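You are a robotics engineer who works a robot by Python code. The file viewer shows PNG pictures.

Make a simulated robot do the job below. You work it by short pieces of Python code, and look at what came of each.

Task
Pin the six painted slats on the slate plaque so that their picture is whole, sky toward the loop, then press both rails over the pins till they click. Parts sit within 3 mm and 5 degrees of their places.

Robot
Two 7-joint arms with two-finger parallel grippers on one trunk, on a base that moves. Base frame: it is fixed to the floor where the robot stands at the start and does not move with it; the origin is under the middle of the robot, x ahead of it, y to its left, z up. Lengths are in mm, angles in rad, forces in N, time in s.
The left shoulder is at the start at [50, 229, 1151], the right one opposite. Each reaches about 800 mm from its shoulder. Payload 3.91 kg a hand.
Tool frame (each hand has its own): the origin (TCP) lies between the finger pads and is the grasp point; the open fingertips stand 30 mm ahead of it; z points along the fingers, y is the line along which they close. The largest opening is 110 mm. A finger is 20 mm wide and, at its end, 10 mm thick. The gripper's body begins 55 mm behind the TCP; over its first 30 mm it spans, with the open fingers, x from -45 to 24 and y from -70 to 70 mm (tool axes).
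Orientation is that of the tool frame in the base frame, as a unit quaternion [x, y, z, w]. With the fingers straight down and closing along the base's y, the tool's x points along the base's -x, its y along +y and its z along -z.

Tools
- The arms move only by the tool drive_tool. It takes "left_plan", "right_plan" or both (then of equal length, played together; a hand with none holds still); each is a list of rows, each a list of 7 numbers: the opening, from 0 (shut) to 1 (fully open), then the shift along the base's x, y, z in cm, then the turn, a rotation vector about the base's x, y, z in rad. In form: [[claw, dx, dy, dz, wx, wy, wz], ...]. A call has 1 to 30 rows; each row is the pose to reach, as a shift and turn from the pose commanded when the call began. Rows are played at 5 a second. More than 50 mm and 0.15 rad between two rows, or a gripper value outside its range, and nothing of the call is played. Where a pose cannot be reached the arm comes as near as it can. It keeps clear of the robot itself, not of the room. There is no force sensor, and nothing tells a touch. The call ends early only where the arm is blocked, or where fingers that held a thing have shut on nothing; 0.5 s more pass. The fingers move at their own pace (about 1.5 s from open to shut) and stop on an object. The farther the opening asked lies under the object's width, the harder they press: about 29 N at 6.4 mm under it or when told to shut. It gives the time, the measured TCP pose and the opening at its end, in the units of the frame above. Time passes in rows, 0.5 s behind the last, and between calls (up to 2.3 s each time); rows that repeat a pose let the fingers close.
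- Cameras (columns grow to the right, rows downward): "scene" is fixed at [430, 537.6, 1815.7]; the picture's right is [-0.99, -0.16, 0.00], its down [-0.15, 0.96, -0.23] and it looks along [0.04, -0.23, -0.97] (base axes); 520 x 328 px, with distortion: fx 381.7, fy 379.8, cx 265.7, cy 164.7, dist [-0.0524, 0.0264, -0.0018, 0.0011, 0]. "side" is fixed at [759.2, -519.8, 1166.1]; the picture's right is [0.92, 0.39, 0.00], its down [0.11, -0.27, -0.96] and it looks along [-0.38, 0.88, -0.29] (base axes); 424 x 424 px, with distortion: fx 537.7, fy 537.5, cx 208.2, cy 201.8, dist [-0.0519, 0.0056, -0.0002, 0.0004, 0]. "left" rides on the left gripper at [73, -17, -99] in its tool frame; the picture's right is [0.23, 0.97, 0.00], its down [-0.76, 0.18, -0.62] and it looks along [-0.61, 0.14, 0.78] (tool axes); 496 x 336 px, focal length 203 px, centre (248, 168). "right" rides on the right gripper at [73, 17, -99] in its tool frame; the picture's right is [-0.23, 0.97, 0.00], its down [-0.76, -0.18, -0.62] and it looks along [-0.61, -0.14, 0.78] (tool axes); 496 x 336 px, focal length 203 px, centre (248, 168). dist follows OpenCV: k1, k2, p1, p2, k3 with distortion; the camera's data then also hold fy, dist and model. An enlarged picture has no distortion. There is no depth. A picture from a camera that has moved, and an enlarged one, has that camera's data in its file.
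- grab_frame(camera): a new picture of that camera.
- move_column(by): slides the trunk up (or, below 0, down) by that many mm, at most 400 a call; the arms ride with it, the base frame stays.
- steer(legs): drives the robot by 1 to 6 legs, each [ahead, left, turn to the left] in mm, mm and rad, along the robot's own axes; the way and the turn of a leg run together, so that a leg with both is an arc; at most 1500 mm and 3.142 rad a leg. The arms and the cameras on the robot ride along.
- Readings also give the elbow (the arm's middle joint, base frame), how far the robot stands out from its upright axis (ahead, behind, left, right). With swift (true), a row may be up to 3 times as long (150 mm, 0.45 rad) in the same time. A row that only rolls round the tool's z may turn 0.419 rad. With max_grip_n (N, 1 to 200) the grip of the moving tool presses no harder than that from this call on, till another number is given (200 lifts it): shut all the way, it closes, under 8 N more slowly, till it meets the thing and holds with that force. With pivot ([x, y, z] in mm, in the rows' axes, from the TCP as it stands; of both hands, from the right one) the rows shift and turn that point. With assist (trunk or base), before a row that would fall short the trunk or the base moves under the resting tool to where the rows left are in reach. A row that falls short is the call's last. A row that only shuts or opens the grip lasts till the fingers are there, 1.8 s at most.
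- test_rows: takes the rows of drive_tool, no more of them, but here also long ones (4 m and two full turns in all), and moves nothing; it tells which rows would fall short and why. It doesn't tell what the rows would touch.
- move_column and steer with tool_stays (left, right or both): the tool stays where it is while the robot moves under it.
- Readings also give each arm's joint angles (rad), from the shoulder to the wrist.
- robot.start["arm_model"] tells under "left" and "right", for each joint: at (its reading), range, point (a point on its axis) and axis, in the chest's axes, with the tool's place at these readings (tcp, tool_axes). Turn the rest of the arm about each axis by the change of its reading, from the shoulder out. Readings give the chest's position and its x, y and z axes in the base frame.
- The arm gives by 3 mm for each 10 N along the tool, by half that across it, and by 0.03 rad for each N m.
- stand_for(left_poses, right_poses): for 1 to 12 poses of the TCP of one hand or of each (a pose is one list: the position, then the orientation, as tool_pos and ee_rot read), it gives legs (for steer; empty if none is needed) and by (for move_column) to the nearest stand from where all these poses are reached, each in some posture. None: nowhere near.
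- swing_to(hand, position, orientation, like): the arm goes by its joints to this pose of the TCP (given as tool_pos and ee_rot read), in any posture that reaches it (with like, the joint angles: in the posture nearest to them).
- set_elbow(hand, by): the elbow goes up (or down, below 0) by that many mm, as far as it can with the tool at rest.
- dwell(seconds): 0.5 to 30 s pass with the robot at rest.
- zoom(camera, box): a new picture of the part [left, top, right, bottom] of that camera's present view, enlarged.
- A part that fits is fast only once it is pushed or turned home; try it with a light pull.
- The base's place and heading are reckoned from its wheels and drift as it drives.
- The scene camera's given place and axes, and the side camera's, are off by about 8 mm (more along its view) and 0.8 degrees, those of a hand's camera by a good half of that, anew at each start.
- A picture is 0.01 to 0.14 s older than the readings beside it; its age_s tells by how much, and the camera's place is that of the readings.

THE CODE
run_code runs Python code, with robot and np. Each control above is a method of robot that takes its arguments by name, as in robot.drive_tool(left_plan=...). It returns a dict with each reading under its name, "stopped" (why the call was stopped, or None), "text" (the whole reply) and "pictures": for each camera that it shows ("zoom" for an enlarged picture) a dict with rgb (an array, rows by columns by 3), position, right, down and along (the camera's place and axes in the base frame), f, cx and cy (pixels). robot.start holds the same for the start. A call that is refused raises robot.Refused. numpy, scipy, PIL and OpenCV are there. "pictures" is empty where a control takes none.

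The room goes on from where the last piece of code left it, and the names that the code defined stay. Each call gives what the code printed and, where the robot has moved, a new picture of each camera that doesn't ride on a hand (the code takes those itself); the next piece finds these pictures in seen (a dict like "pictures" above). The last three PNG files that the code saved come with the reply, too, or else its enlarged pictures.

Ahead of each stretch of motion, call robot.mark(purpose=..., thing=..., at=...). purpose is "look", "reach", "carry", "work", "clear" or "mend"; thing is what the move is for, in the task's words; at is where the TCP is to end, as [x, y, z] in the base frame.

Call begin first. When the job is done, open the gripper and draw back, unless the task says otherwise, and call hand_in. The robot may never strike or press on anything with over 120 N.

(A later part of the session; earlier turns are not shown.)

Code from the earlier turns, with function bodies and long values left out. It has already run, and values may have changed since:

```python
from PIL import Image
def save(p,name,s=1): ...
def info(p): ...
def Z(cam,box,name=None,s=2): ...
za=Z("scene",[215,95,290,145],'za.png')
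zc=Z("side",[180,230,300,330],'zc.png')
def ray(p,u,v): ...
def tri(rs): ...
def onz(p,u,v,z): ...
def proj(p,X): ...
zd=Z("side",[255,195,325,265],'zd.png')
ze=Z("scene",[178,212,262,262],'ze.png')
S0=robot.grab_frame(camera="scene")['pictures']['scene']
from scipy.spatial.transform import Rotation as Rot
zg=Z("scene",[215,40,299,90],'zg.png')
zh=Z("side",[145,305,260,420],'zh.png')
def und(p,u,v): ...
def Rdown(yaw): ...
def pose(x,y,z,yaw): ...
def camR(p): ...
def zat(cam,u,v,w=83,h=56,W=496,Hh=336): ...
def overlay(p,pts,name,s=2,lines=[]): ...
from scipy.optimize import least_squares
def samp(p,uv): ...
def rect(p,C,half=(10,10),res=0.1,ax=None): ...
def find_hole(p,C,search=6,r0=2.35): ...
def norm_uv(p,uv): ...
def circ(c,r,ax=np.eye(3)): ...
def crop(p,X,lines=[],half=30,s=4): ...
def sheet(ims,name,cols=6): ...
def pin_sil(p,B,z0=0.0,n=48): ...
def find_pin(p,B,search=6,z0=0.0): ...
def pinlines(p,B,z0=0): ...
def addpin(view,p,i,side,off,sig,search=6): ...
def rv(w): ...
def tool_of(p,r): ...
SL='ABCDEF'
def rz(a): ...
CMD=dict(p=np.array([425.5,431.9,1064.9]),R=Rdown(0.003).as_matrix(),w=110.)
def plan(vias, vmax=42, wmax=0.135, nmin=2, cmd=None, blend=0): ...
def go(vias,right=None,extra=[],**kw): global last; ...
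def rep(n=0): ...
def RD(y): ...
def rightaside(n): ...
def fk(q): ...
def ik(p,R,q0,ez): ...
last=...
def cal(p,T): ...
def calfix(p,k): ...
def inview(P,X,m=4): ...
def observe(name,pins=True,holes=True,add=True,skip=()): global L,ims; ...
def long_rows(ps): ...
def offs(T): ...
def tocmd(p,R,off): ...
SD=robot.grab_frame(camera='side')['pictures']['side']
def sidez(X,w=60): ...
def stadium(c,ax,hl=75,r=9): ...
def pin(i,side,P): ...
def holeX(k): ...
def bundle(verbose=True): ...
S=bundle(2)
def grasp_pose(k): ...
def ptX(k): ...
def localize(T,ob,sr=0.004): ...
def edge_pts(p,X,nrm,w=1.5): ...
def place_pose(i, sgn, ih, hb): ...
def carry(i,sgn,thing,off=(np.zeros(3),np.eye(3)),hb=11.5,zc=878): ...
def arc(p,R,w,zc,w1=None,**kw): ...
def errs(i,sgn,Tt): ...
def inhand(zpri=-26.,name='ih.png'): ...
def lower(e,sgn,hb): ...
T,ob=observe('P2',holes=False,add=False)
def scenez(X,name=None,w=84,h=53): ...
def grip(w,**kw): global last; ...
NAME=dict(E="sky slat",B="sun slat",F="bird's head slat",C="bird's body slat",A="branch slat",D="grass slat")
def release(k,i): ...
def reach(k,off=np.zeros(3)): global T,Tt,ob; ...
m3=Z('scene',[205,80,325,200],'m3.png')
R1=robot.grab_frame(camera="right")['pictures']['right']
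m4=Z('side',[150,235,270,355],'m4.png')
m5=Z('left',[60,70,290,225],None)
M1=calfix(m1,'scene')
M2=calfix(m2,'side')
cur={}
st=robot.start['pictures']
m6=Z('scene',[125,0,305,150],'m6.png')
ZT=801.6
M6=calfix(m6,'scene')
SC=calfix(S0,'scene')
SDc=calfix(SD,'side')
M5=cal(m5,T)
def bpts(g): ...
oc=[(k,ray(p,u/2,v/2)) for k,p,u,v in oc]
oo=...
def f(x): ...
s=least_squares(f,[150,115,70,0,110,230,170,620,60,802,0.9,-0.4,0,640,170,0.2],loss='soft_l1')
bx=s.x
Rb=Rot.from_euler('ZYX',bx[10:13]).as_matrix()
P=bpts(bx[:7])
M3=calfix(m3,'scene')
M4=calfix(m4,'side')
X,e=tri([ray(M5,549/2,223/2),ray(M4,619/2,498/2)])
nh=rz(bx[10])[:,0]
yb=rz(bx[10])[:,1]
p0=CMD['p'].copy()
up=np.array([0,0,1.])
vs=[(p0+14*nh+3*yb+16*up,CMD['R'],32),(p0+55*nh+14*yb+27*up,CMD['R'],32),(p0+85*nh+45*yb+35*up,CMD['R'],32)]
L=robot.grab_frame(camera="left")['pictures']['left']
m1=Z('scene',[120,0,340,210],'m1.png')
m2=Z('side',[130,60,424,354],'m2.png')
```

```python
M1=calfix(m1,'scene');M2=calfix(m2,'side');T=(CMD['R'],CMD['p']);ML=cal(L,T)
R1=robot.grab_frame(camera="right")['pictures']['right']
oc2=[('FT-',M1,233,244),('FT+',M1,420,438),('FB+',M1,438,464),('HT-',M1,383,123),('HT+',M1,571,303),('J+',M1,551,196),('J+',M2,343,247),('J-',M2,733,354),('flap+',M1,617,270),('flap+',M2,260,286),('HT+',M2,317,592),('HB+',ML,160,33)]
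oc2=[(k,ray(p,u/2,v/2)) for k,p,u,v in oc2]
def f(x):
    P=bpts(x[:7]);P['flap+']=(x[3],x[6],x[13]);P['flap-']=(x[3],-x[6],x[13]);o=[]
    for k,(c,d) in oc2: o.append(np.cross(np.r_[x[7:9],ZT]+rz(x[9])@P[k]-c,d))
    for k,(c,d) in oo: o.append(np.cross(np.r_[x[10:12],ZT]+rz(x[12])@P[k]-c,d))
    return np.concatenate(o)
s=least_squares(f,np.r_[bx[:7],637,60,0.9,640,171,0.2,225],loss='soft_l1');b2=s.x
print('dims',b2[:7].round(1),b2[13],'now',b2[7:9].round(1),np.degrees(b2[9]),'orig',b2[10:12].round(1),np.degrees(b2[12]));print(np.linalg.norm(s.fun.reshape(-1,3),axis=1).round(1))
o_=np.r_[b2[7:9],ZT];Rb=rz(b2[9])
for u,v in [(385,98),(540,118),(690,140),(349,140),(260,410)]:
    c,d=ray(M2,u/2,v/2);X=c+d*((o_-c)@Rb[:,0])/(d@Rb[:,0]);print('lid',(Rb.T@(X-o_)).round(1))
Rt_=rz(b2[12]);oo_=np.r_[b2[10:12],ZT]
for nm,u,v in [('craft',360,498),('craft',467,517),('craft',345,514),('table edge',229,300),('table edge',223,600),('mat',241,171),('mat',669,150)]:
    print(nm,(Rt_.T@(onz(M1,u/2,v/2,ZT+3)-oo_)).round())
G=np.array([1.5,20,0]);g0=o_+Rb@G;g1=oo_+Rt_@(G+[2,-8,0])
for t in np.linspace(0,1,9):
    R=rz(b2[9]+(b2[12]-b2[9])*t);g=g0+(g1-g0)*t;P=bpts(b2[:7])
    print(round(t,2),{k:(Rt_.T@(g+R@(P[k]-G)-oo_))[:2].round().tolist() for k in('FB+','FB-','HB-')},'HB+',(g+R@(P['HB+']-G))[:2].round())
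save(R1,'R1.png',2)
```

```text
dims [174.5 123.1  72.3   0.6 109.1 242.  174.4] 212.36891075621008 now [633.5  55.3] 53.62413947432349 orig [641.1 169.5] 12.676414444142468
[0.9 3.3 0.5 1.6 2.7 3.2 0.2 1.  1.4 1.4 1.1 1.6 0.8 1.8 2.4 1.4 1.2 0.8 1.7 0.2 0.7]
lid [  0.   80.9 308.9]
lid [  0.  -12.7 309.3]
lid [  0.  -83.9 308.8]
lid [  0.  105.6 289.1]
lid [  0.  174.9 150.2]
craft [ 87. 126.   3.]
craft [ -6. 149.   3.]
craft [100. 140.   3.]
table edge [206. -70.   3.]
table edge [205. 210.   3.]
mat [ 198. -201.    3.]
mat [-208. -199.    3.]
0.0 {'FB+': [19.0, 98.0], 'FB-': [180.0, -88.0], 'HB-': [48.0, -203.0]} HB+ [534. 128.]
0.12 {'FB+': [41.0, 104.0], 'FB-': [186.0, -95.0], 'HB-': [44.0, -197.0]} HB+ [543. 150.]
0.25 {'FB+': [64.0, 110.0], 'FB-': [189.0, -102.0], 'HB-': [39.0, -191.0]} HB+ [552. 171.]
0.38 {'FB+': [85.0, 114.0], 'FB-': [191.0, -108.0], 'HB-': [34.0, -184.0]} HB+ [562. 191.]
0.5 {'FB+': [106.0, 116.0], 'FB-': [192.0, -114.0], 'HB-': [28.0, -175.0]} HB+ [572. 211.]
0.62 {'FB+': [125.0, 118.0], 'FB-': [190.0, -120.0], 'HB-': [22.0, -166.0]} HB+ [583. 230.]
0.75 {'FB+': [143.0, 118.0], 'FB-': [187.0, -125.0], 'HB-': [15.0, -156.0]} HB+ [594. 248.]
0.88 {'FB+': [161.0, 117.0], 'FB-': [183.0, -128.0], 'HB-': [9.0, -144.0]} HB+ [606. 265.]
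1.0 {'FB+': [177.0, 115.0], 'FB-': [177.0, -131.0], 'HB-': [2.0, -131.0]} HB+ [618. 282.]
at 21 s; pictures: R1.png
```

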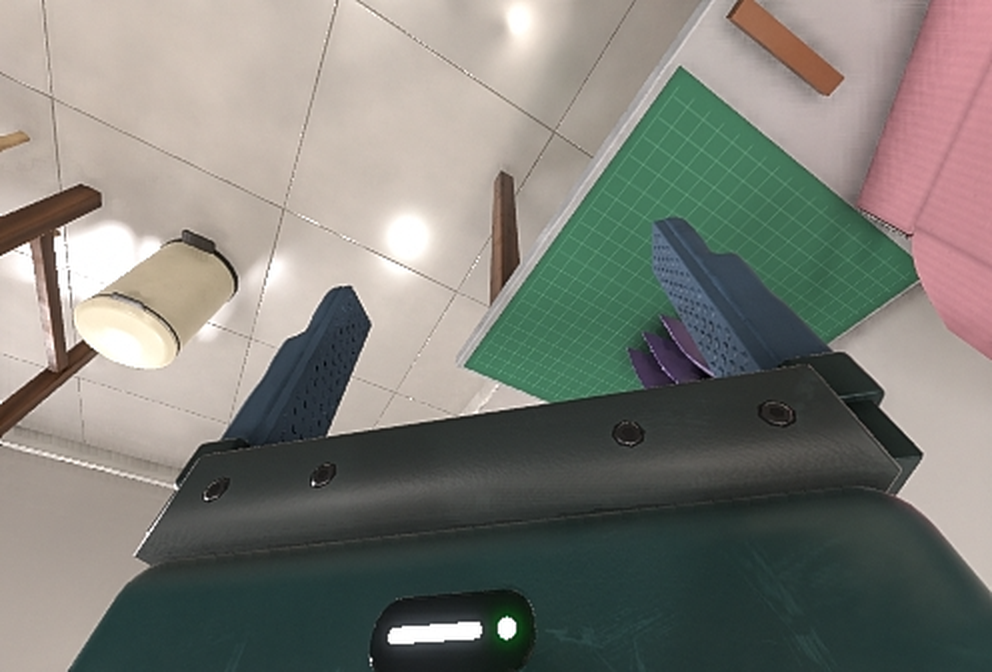

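```python
BOX=dict(o=o_.copy(),a=b2[9])
def gridbox(lo,hi,n=5): return np.stack(np.meshgrid(*[np.linspace(a,b,n) for a,b in zip(lo,hi)]),-1).reshape(-1,3)
def boxdist(X):
    Xb=(X-BOX['o'])@rz(BOX['a'])
    return np.min([np.linalg.norm(np.maximum(0,np.maximum(np.array(lo)-Xb,Xb-np.array(hi))),axis=1) for lo,hi in(((-2,-176,70),(5,176,240)),((-2,-110,230),(5,110,310)),((-2,-124,0),(176,124,75)))],0)
def clearance(rows,held=0,skipfing=False):
    Q=np.vstack([[CMD['w']/110,0,0,0,0,0,0],rows]);out=[];q=np.array(last['left_joint angles']);ez=last['left_elbow'][2]-CMD['p'][2]
    for j in range(len(Q)-1):
        ds=[]
        for t in (0.25,0.5,0.75,1):
            r_=Q[j]+(Q[j+1]-Q[j])*t;p=CMD['p']+r_[1:4]*10;R=rv(r_[4:])@CMD['R'];w=max(r_[0]*55,9)
            pts=[gridbox((-47,-72,-130),(26,72,-55),9)]
            if not skipfing: pts+=[gridbox((-12,w,-55),(12,w+16,30)),gridbox((-12,-w-16,-55),(12,-w,30))]
            if held: pts+=[gridbox((-held,-10,18),(held,10,30),9)]
            if t==0.25: q,_=ik(p,R,q,min(p[2]+ez,1150));el=fk(q)[2][3]
            wr=p+R@[0,0,-190]
            ds.append([boxdist(p+np.vstack(pts)@R.T).min(),boxdist(p+np.array([[78,-19,-104.]])@R.T).min()-30,boxdist(p+np.array([[0,0,-140.],[0,0,-190]])@R.T).min()-55,boxdist(wr+(el-wr)*np.linspace(0,1,12)[:,None]).min()-45])
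        out.append(np.min(ds,0))
    return np.array(out)
G=np.array([1.5,5,0]);g0=o_+Rb@G;g1=oo_+Rt_@(G+[2,-7,0]);yg=b2[9]-np.pi/2;yt=b2[12]-np.pi/2
at=lambda g,z:np.array([g[0],g[1],z])
vs=[(np.array([548,285,1010.]),RD(0.0),40),(np.array([560,250,1165.]),RD(-0.3),50),(at(g0,1165),RD(yg),50)]
rows=plan(vs);print(clearance(rows).round().T)
print(robot.test_rows(left_plan=rows+long_rows([(*at(g0,1095),yg),(*at(g1,1100),yt),(*at(g1,1165),yt)]))['text'])
```

```text
[[ 43.  46.  52.  55.  63.  84.  88.  91.  61.  36.  24.  23.  23.  28.]
 [ 40.  48.  59.  75. 101. 130. 155. 172. 169. 150. 135. 128. 127. 128.]
 [ 58.  63.  74.  94. 111. 123. 141. 162. 162. 150. 144. 140. 138. 138.]
 [ 72.  83. 105. 123. 140. 162. 186. 212. 215. 198. 180. 162. 147. 137.]]
every row is in reach
at 21 s; pictures: scene, side
```

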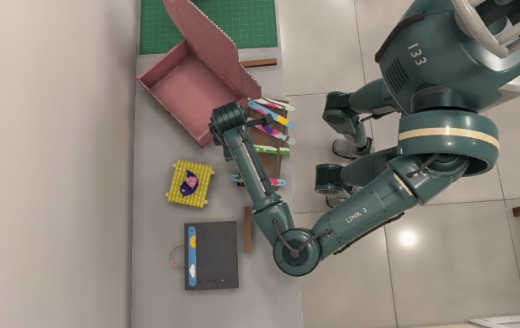

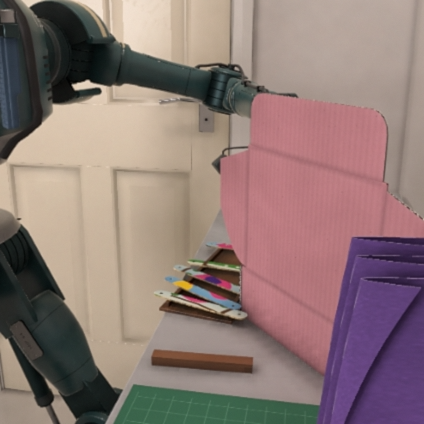

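```python
robot.mark(purpose="mend",thing="pink box",at=at(g0,1095).tolist())
go(vs,vmax=38)
L=robot.grab_frame(camera="left")['pictures']['left'];T=(CMD['R'],CMD['p'])
edge=[BOX['o']+np.array([[1.5,y,309] for y in(-85,0,85)])@rz(BOX['a']).T]
overlay(cal(L,T),[],'L.png',2,edge)
m1=Z('scene',[120,0,340,210],'m1.png');m2=Z('side',[220,0,424,204],'m2.png')
```

```text
15 rows; t 24.6 stopped None cmd [ 630.36   59.44 1165.  ] read-cmd [-0.26  0.96 -1.9 ] [0.0038 0.0051 0.0021] w 49.2 q [1.962, -0.091, -1.567, 0.705, 1.855, -1.848, 0.201] chest [90.0, 76.6, 1150.4]
at 25 s; pictures: scene, side, L.png, m1.png, m2.png
```

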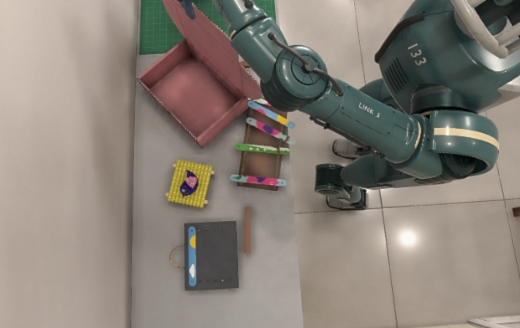

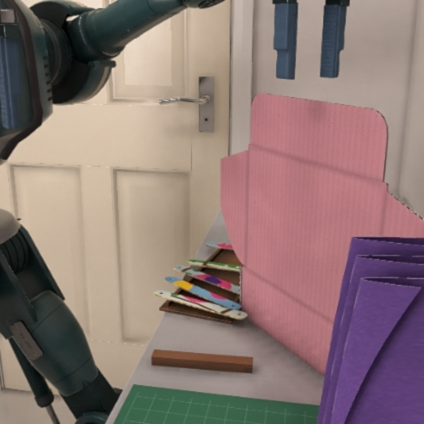

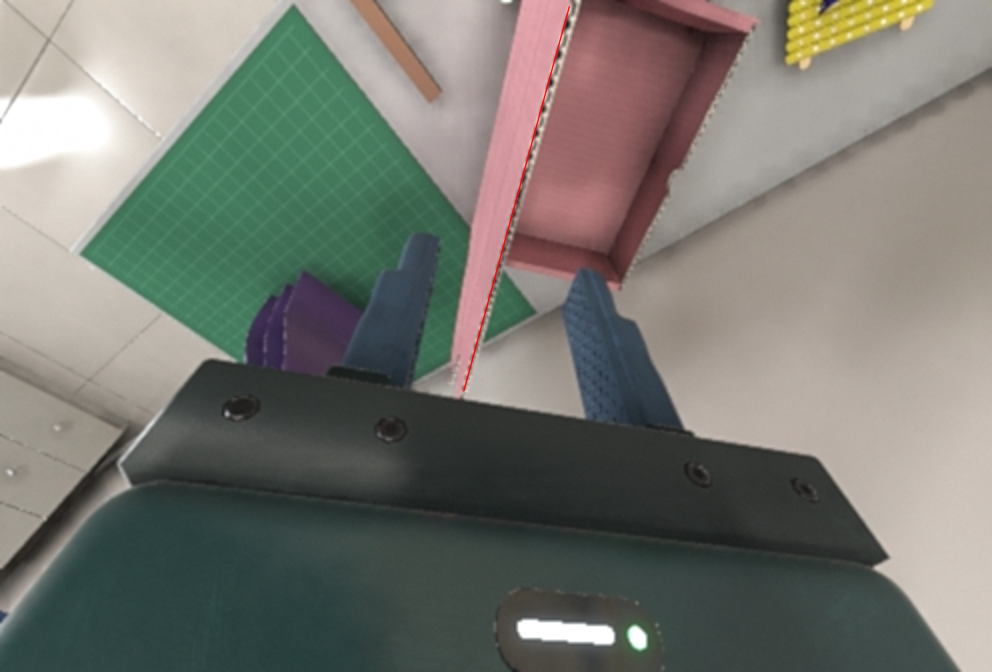

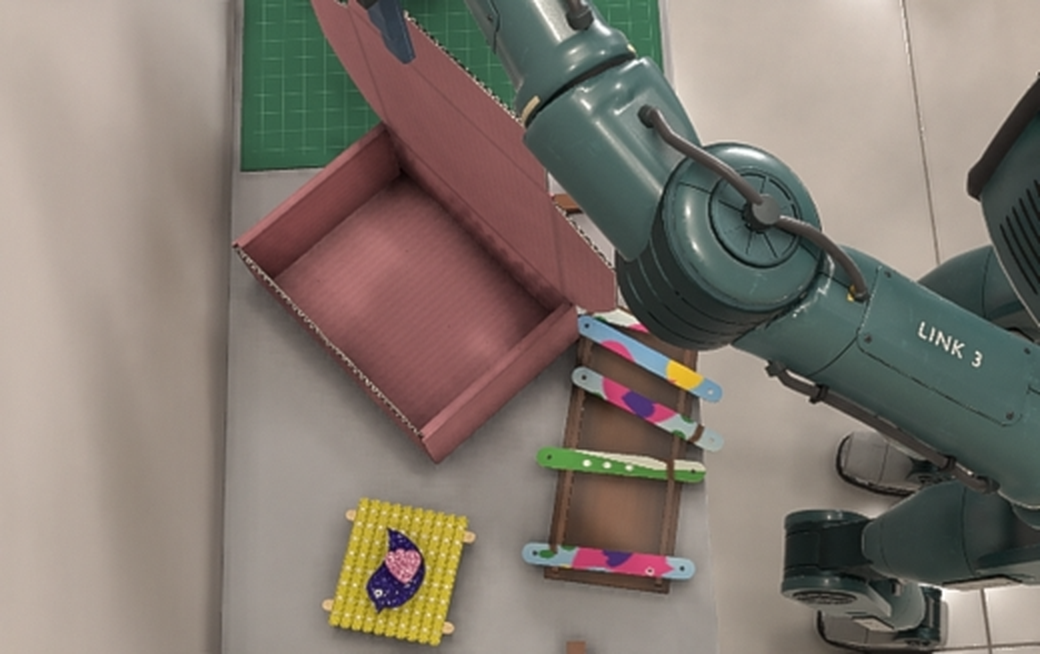

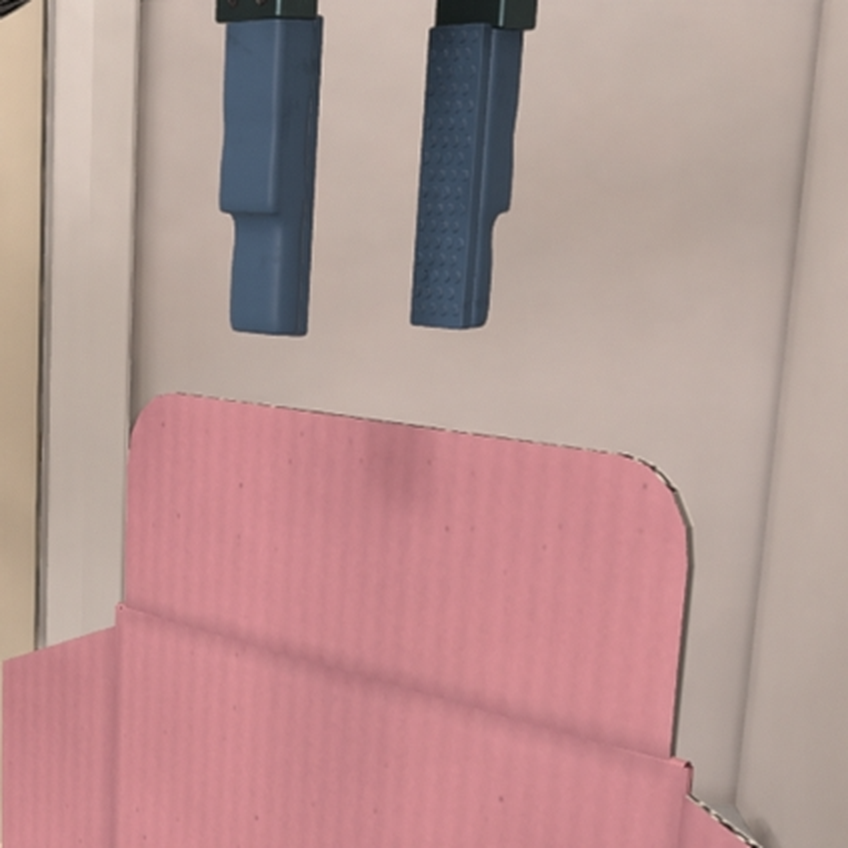

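```python
g0=g0+Rb@[1,0,0];g1=g1+Rt_@[1,0,0]
go([(at(g0,1097),RD(yg),36)],vmax=22,extra=[0],max_grip_n=28)
L=robot.grab_frame(camera="left")['pictures']['left'];save(L,'L.png',2)
m1=Z('scene',[120,0,340,210],'m1.png');m2=Z('side',[130,60,424,354],'m2.png')
```

```text
6 rows; t 26.6 stopped None cmd [ 630.95   60.24 1097.  ] read-cmd [-0.15  0.06 -0.1 ] [0.0031 0.0032 0.0021] w 2.4 q [1.859, -0.009, -1.611, 0.902, 1.826, -1.719, 0.288] chest [90.8, 76.9, 1152.0]
at 27 s; pictures: scene, side, L.png, m1.png, m2.png
```

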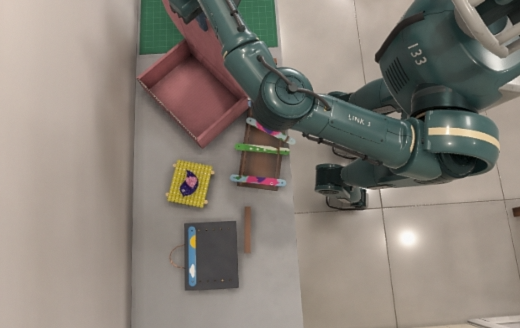

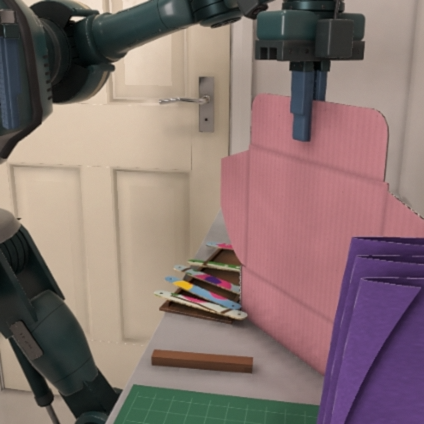

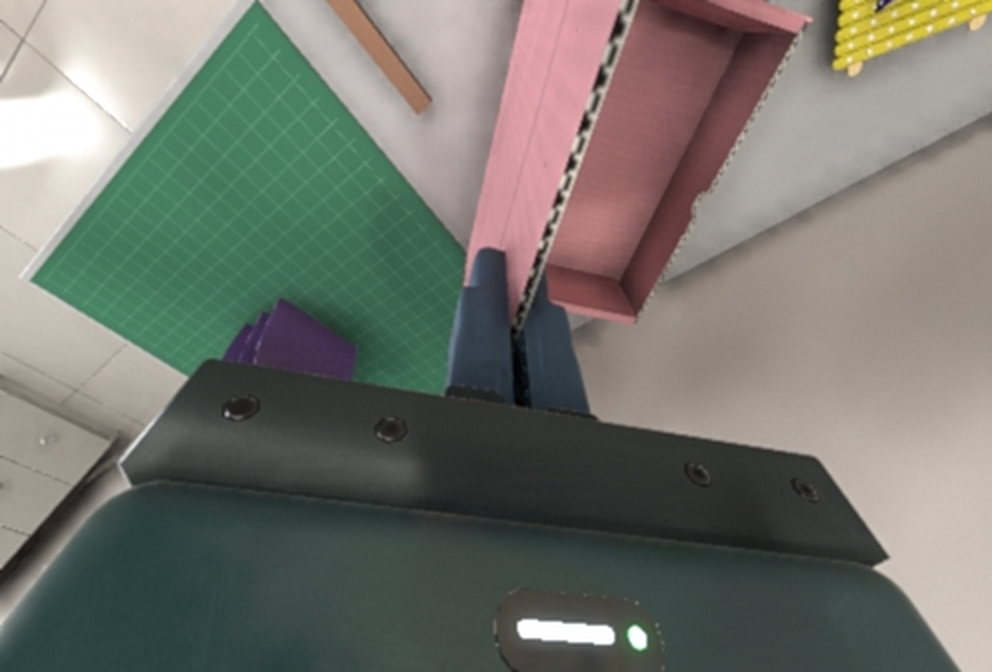

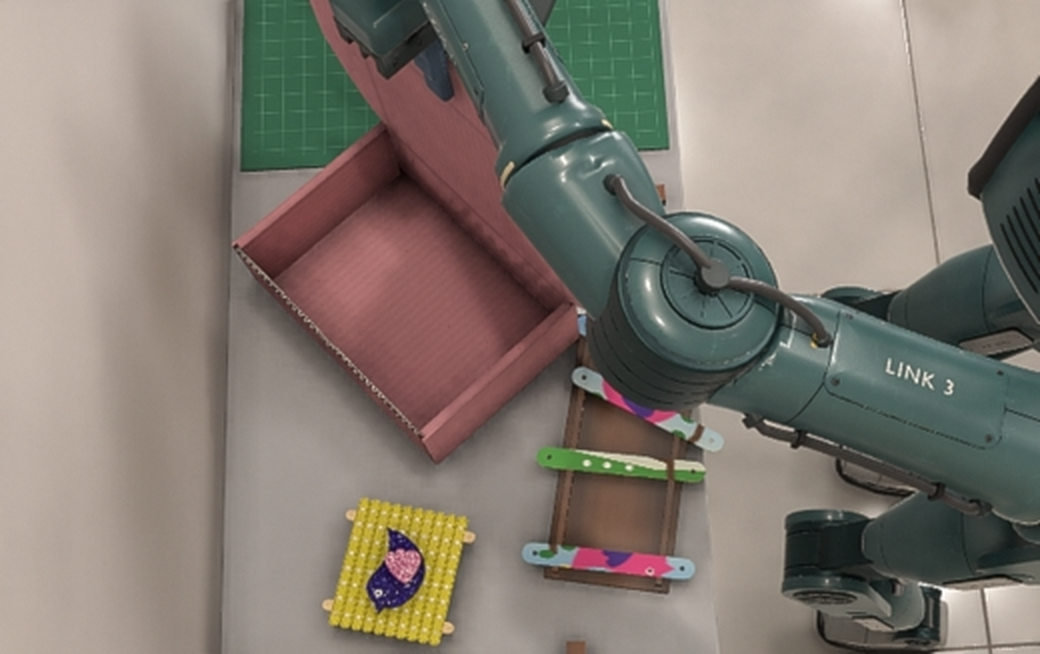

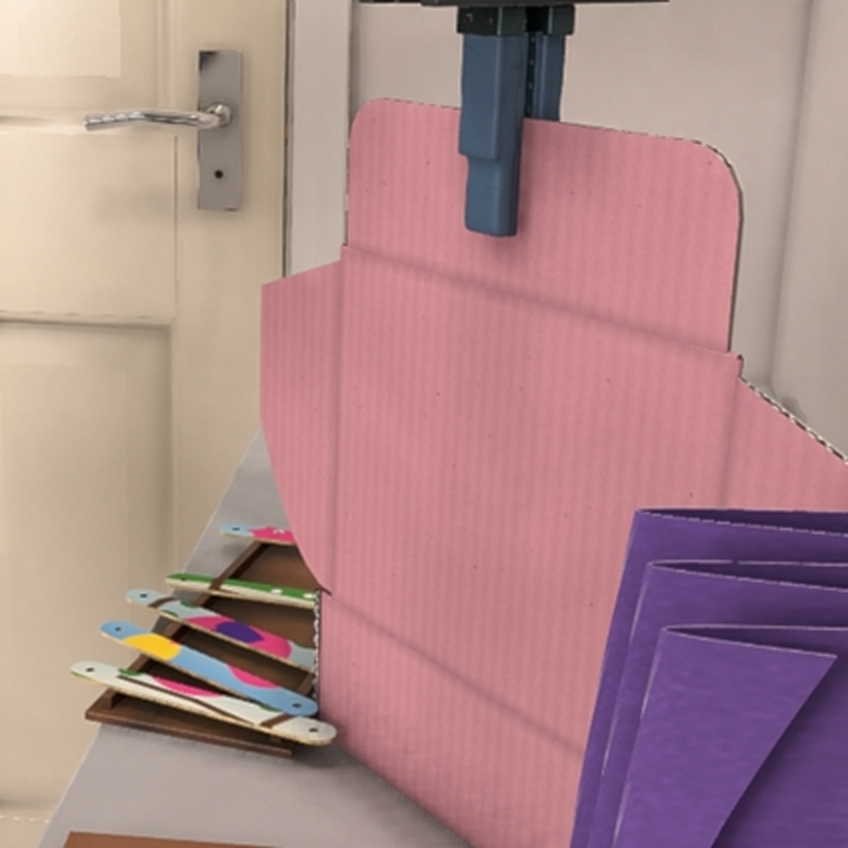

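```python
def bpose(t,z): return (at(g0+(g1-g0)*t,z),RD(yg+(yt-yg)*t),0)
robot.mark(purpose="mend",thing="pink box",at=at(g1,1097).tolist())
go([(at(g0+Rb@[7,0,0],1100),RD(yg-0.03),0),bpose(0.2,1108),bpose(0.42,1112)],vmax=9,wmax=0.05)
m1=Z('scene',[120,0,340,210]);m2=Z('side',[130,60,424,354])
def boxlines(o,R):
    P={k:o+R@np.array(v) for k,v in bpts(b2[:7]).items()}
    return [np.array([P[k] for k in ks]) for ks in(('FT+','FT-','HT-','HT+','FT+','FB+','HB+','HB-','HT-'),('HB+','HT+','J+','J-'))]
def showbox(t,dz):
    R=rz(b2[9]+(b2[12]-b2[9])*t);o=at(g0+(g1-g0)*t-R@(G+[1,0,0]),ZT+dz)
    overlay(calfix(m1,'scene'),[],'m1.png',2,boxlines(o,R));overlay(calfix(m2,'side'),[],'m2.png',2,boxlines(o,R));return o
showbox(0.42,15);
```

```text
8 rows; t 28.7 stopped None cmd [ 637.25  105.71 1112.  ] read-cmd [ 2.85 -0.01 -0.2 ] [0.0009 0.0018 0.0015] w 2.3 q [1.864, 0.105, -1.573, 0.963, 1.798, -1.761, -0.058] chest [90.9, 76.9, 1152.0]
at 29 s; pictures: scene, side, m1.png, m2.png
```

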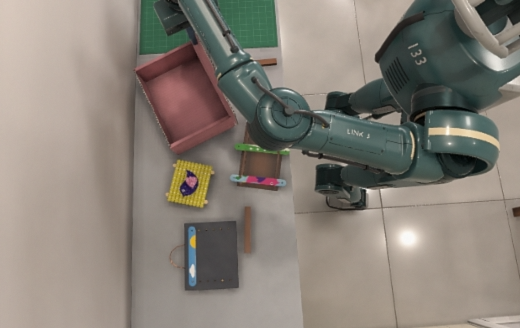

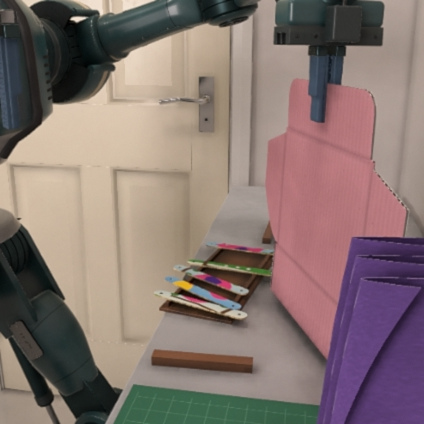

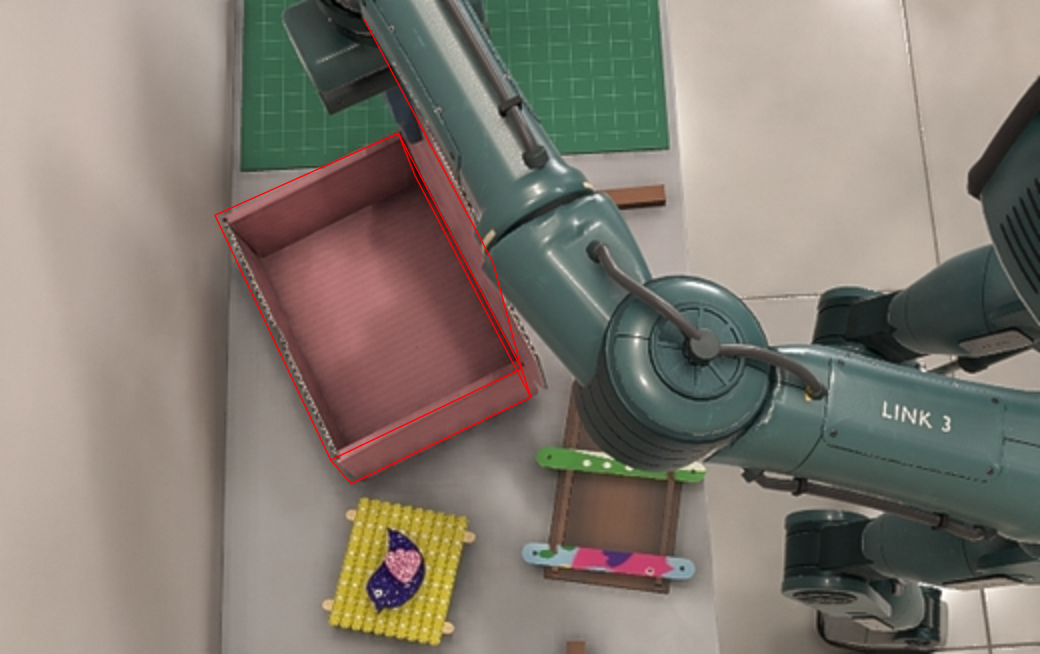

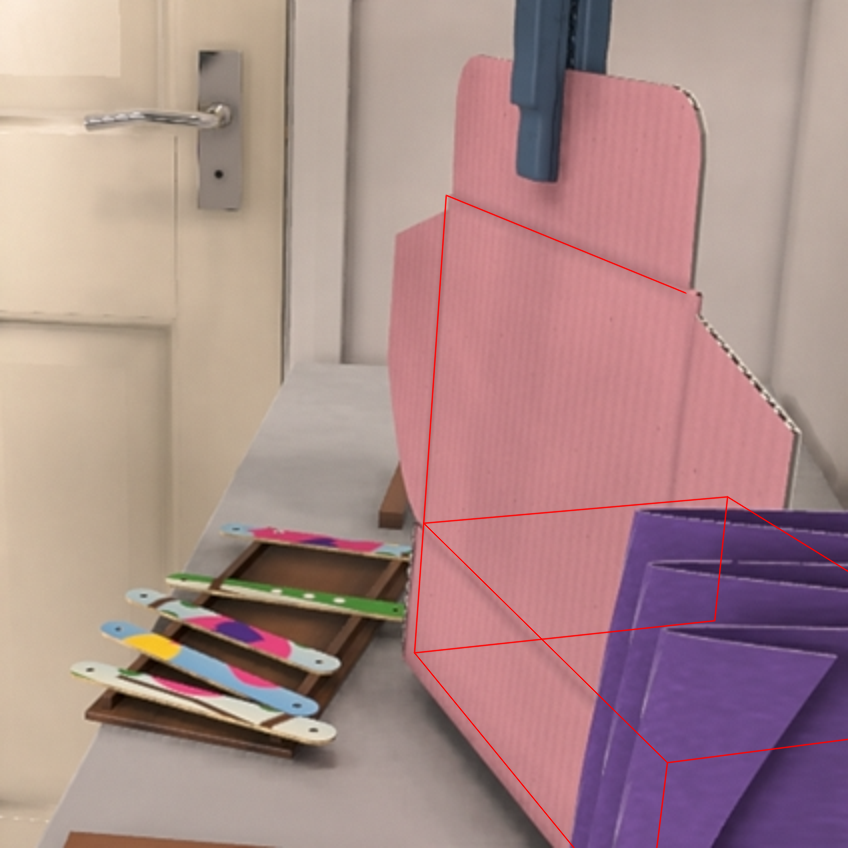

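```python
g1=g1+Rt_@[4,0,0]
go([bpose(0.8,1111),bpose(1,1105),bpose(1,1097)],vmax=11,wmax=0.06)
m1=Z('scene',[120,0,340,210]);m2=Z('side',[130,60,424,354])
overlay(calfix(m1,'scene'),[],'m1.png',2,boxlines(oo_,Rt_));overlay(calfix(m2,'side'),[],'m2.png',2,boxlines(oo_,Rt_));
L=robot.grab_frame(camera="left")['pictures']['left'];save(L,'L.png',2)
```

```text
10 rows; t 30.9 stopped None cmd [ 649.85  169.37 1097.  ] read-cmd [-0.05 -0.67 -0.7 ] [ 0.0028  0.0003 -0.0002] w 2.3 q [1.836, 0.265, -1.581, 1.065, 1.766, -1.749, -0.538] chest [88.7, 77.5, 1150.7]
at 31 s; pictures: scene, side, m1.png, m2.png, L.png
```

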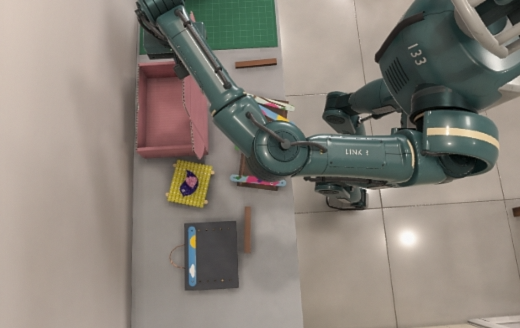

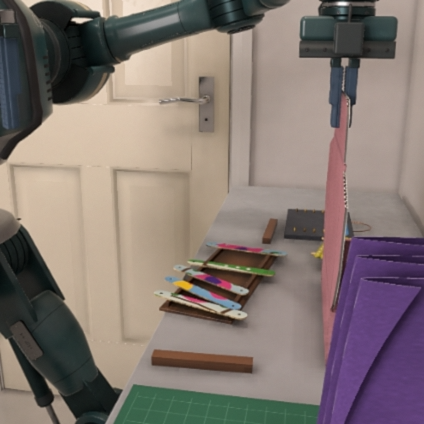

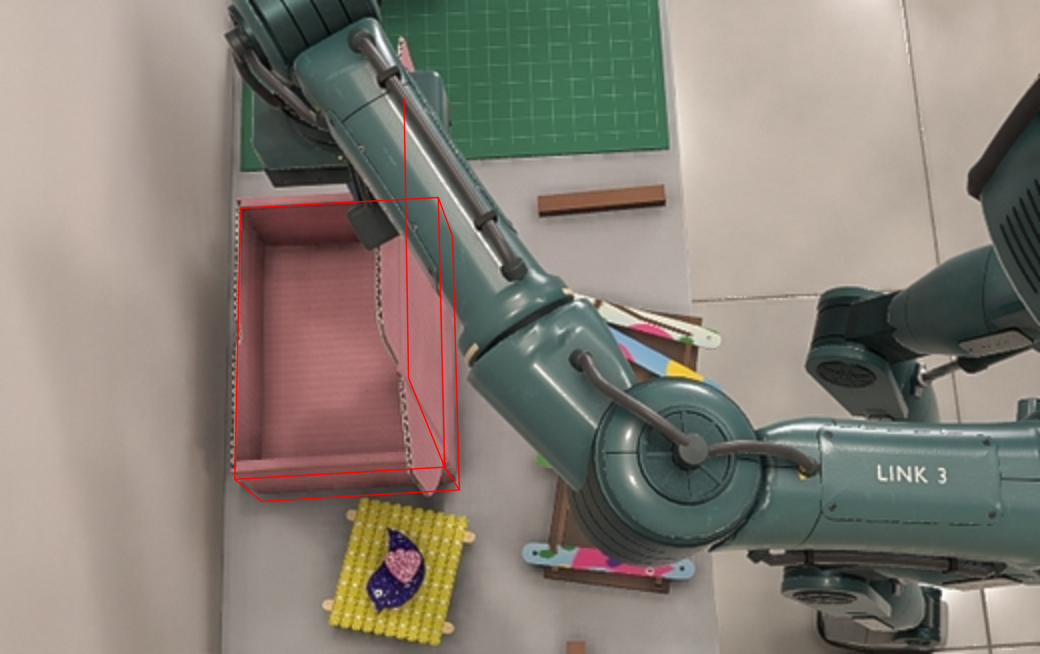

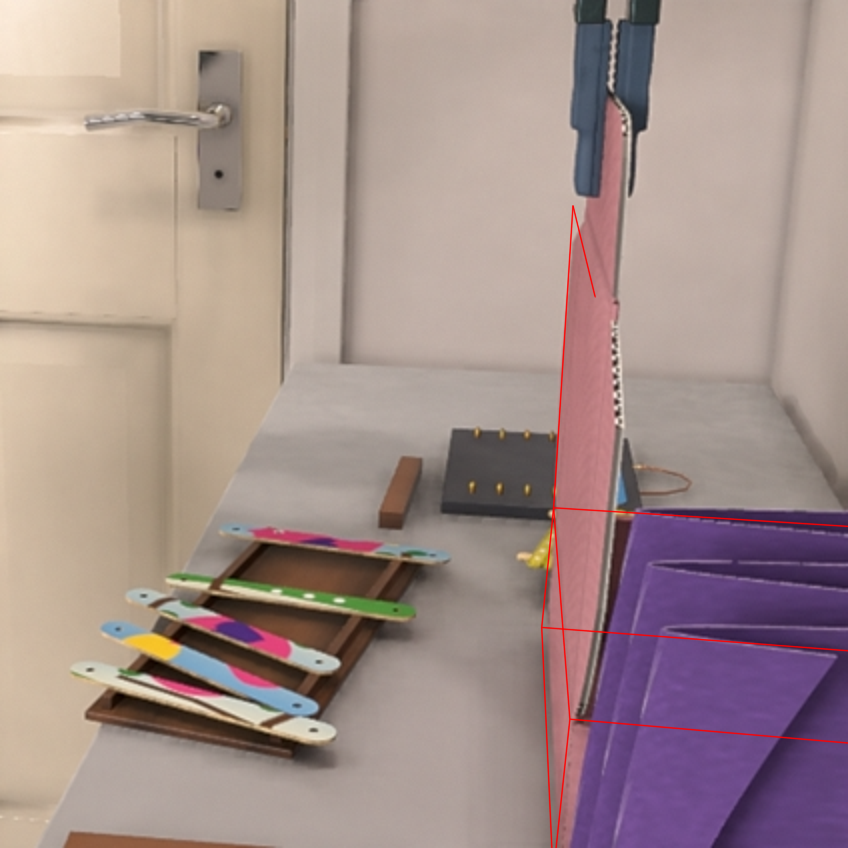

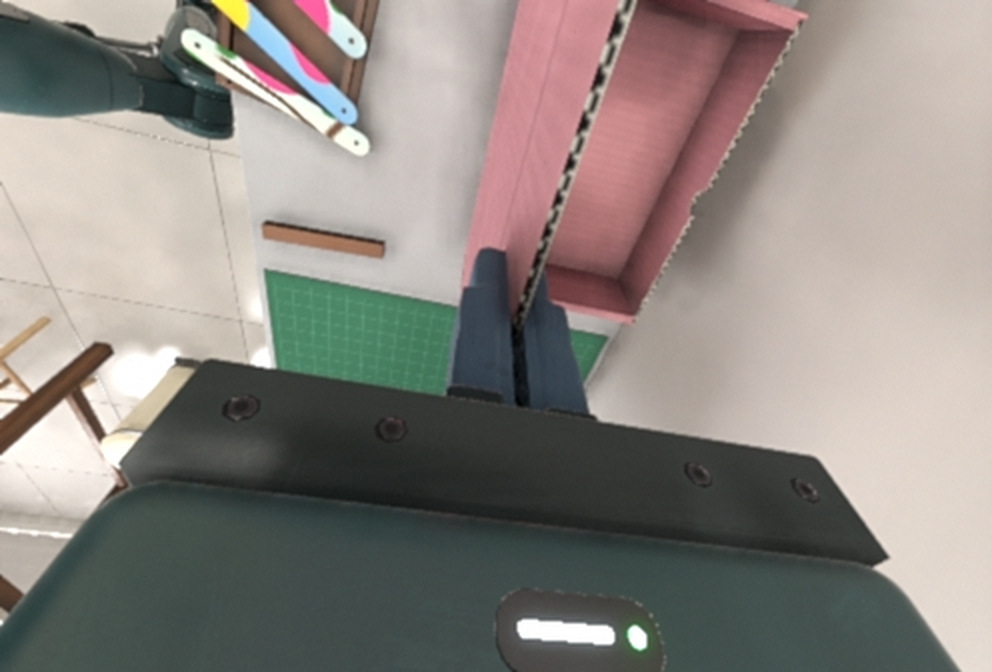

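```python
BOX=dict(o=oo_+Rt_@[2,-7,0],a=b2[12])
m4=Z('side',[148,232,290,340],'m4.png');m7=Z('side',[205,280,255,330],'m7.png');m8=Z('left',[85,0,205,82],'m8.png')
```

```text
at 31 s; pictures: m4.png, m7.png, m8.png
```

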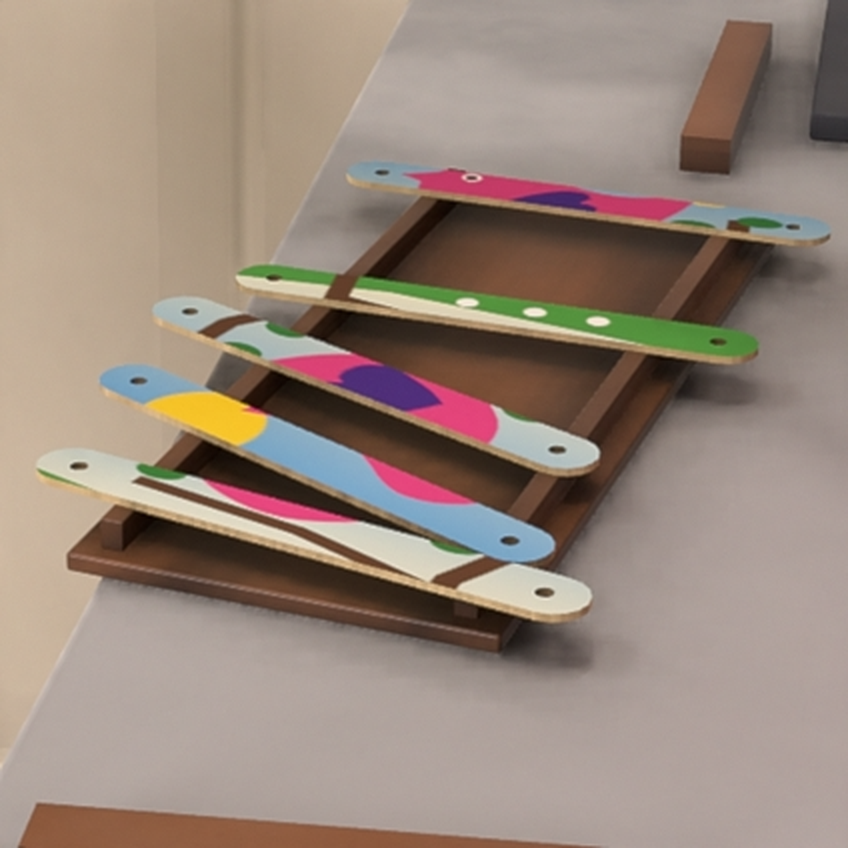

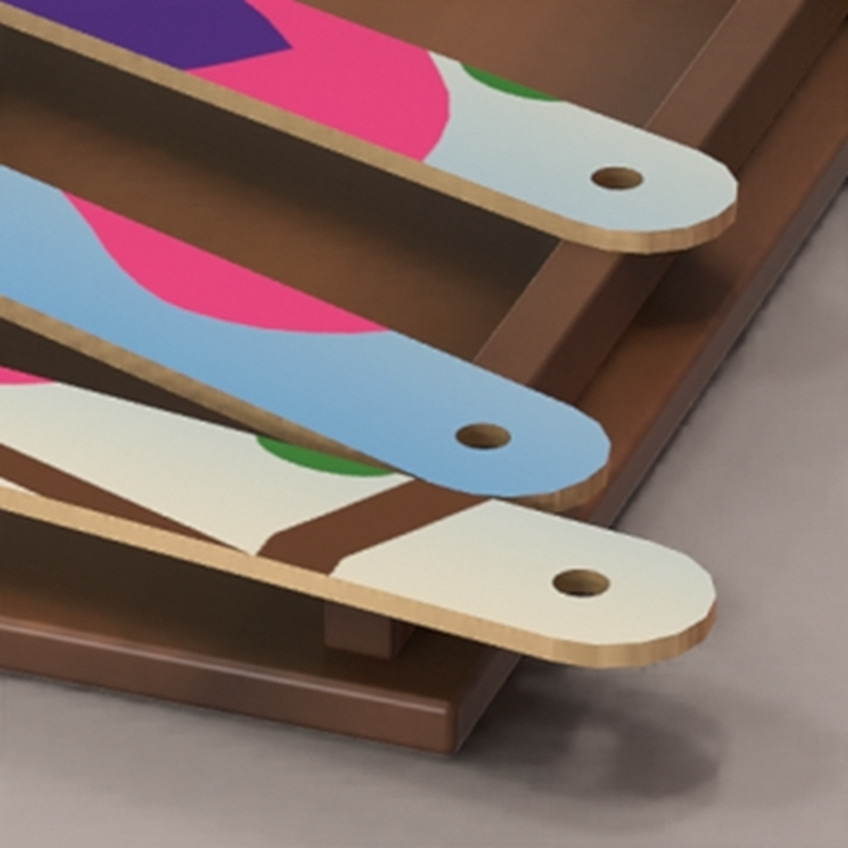

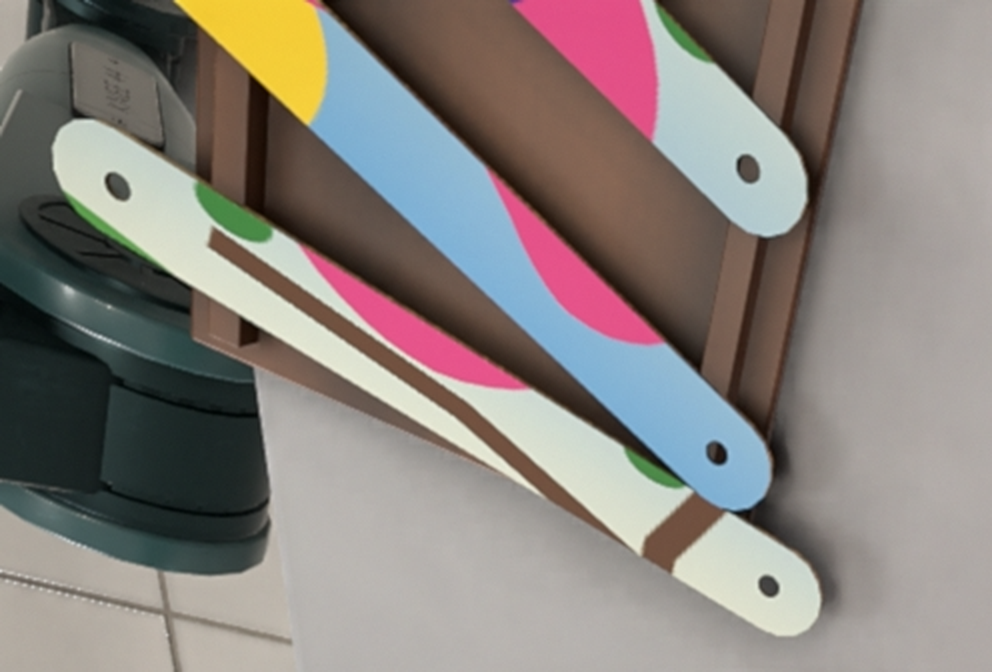

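```python
M4=calfix(m4,'side');SL0=S['sl'].copy();S['sl']=S['sl'].copy()
hs={'A':((544,592),(79,466)),'B':((510,541),(138,381)),'C':((557,450),(190,311)),'D':((718,341),(273,277)),'F':((793,227),(381,173))}
for k,(f_,n_) in hs.items():
    P=[]
    for u,v in(f_,n_):
        X=onz(M4,(u+.5)/2,(v+.5)/2,S['zs']);p=sidez(X,50);cc,rr,sc,e=find_hole(p,X,1.5,2.25);P.append(cc if e<0.15 else X);print(k,X.round(1),cc.round(1),round(rr,2),round(sc,2),round(e,2))
    d=P[0]-P[1];S['sl'][SL.index(k)]=[*((P[0]+P[1])/2)[:2],np.arctan2(d[1],d[0])];print(' ',S['sl'][SL.index(k)],np.linalg.norm(d))
bars=[np.array([onz(M4,u/2,v/2,S['zs']-2) for u,v in b]) for b in(((113,520),(435,200)),((466,601),(718,238)))]
print(bars)
def slatfr(k): s=S['sl'][SL.index(k)];return np.array([s[0],s[1],S['zs']]),rz(s[2])
for k in 'ABCDF':
    c,R=slatfr(k);o=[]
    for b in bars:
        q=(b-c)@R;o.append([np.interp(y,*np.array([[-1e3,1e3],[q[0,0]+(yy-q[0,1])*(q[1,0]-q[0,0])/(q[1,1]-q[0,1]) for yy in(-1e3,1e3)]])).round(1) for y in(-25,25)])
    print(k,'bars at x',np.array(o).tolist())
cB,RB=slatfr('B')
for k,sg in(('A',1),('C',-1)):
    c,R=slatfr(k);q=(c+np.array([[-60,sg*9.05,0],[60,sg*9.05,0]])@R.T-cB)@RB
    print(k,[(x,round(abs(np.interp(x,q[:,0],q[:,1]))-9.05,1)) for x in(-30,-20,-10,0,10)])
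```

```text
A [543.2 103.4 814.9] [543.2 103.4 814.9] 2.28 0.96 0.02
A [416.8 118.2 814.9] [416.6 118.4 814.9] 2.26 0.94 0.02
  [479.9056 110.9222  -0.118 ] 127.48511765300083
B [527.7 123.3 814.9] [527.5 123.5 814.9] 2.27 0.95 0.02
B [408.2 167.8 814.9] [408.  168.2 814.9] 2.25 0.93 0.02
  [467.725  145.8813  -0.3578] 127.60736520294208
C [521.9 172.8 814.9] [521.7 173.1 814.9] 2.26 0.96 0.02
C [401.  213.8 814.9] [401.  213.7 814.9] 2.27 0.94 0.04
  [461.3404 193.3798  -0.3242] 127.41653027071054
D [539.8 251.6 814.9] [539.7 251.4 814.9] 2.28 0.77 0.02
D [412.2 244.2 814.9] [412.5 244.  814.9] 2.26 0.52 0.04
  [476.1155 247.6991   0.0583] 127.43096972103066
F [536.7 338.  814.9] [536.6 338.2 814.9] 2.26 0.86 0.04
F [409.4 330.5 814.9] [409.3 331.4 814.9] 2.26 0.93 0.03
  [472.9423 334.7957   0.0537] 127.45676291589928
[array([[435.4137,  99.7935, 812.8903],
       [430.5781, 321.4059, 812.8903]]), array([[526.9428,  96.149 , 812.8903],
       [517.3512, 326.2164, 812.8903]])]
A bars at x [[-41.6, -48.7], [51.0, 43.0]]
B bars at x [[-25.9, -45.8], [72.5, 51.4]]
C bars at x [[-20.7, -38.7], [75.4, 56.3]]
D bars at x [[-44.9, -43.0], [44.1, 44.9]]
F bars at x [[-43.5, -41.9], [43.7, 44.3]]
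A [(-30, np.float64(23.2)), (-20, np.float64(20.8)), (-10, np.float64(18.3)), (0, np.float64(15.9)), (10, np.float64(13.5))]
C [(-30, np.float64(23.9)), (-20, np.float64(24.2)), (-10, np.float64(24.6)), (0, np.float64(24.9)), (10, np.float64(25.2))]
at 31 s; pictures: 214_zoom.png, 215_zoom.png, 216_zoom.png
```

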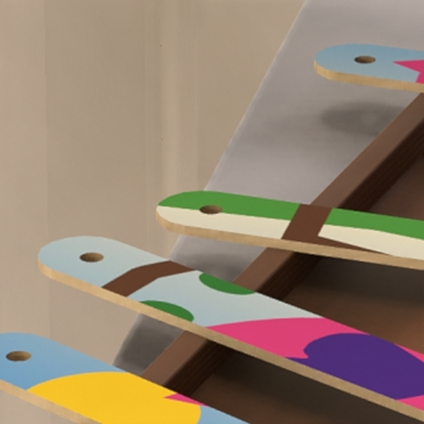

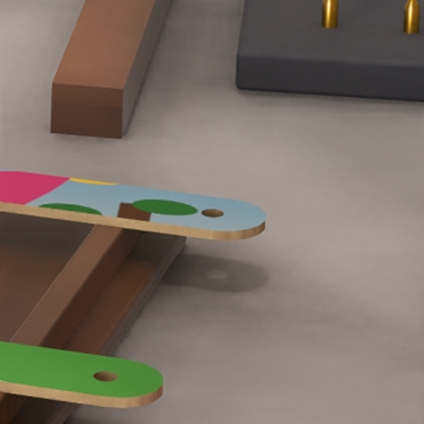

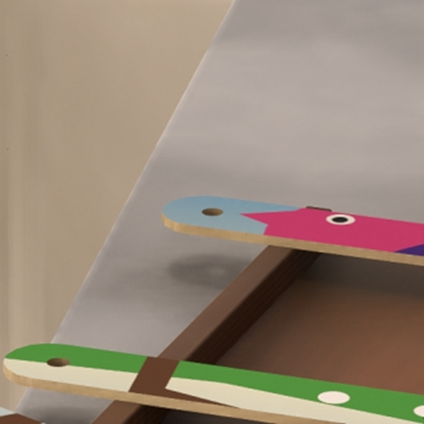

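```python
def grasp_pose(k,dx=2.5,dy=0):
    c,R=slatfr(k);return c+R@[dx,dy,26.],R@RD(0)
robot.mark(purpose="mend",thing="pink box",at=CMD['p'].tolist());grip(40)
pg,Rg=grasp_pose('B',-3,2);p0=CMD['p'].copy()
vs=[(p0+[0,0,50],CMD['R'],40),(p0+[-25,-3,72],RD(yt+0.1),38),(np.array([520,152,1110.]),RD(-0.75),32),(pg+[0,0,70],Rg,26),(pg+[0,0,12],Rg,26)]
rows=plan(vs);c=clearance(rows);print(c.round().T);t_=robot.test_rows(left_plan=rows)['text'];print(t_)
assert c.min()>6 and 'every row' in t_
robot.mark(purpose="reach",thing=NAME['B'],at=pg.tolist())
go(vs)
T,ob=observe('GB',pins=False,add=False);Tt=localize((CMD['R'],CMD['p']),ob)
print('tool - grasp pose',(Tt[1]-pg).round(2),Rot.from_matrix(Tt[0]@Rg.T).as_rotvec())
```

```text
1 rows; t 31.9 stopped None cmd [ 649.85  169.37 1097.  ] read-cmd [ 0.05 -0.47 -1.  ] [ 0.0028  0.0003 -0.0002] w 40.2 q [1.836, 0.267, -1.581, 1.068, 1.765, -1.747, -0.536] chest [88.8, 77.6, 1150.7]
[[ 11.  11.  17.  22.  26.  50.  61.  57.  63.  77.  87.  95.  97.  97.]
 [ 64.  85. 116. 139. 148. 159. 172. 182. 190. 201. 212. 219. 221. 221.]
 [ 75.  95. 125. 141. 137. 133. 127. 116. 110. 110. 113. 119. 121. 121.]
 [ 93. 110. 138. 158. 158. 154. 147. 134. 130. 127. 125. 128. 131. 131.]]
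every row is in reach
14 rows; t 35.2 stopped None cmd [465.62 148.81 852.89] read-cmd [-2.02  0.89  0.91] [-0.002   0.0004  0.0019] w 25.6 q [1.566, 0.476, -1.915, 1.955, 1.433, -1.25, 1.141] chest [89.4, 76.8, 1149.0]
read-cmd [-2.31  0.59  0.28] [-0.0027  0.0001  0.0017]
An [-0.18 -1.29]; Bn [-0.11 -1.53]; Cn [-0.07 -1.71]; Dn [-0.11 -1.93]; Ff [-0.9  -2.78]; 
true-cmd [-2.29  2.02  0.91] [-0.0011 -0.0003  0.0025] n 5 rms 0.39 sd [0.074 0.074 0.157 0.001 0.002 0.   ]
tool - grasp pose [-2.29  2.02 12.91] [-0.0011 -0.0003  0.0025]
at 35 s; pictures: scene, side, s.png, L.png
```

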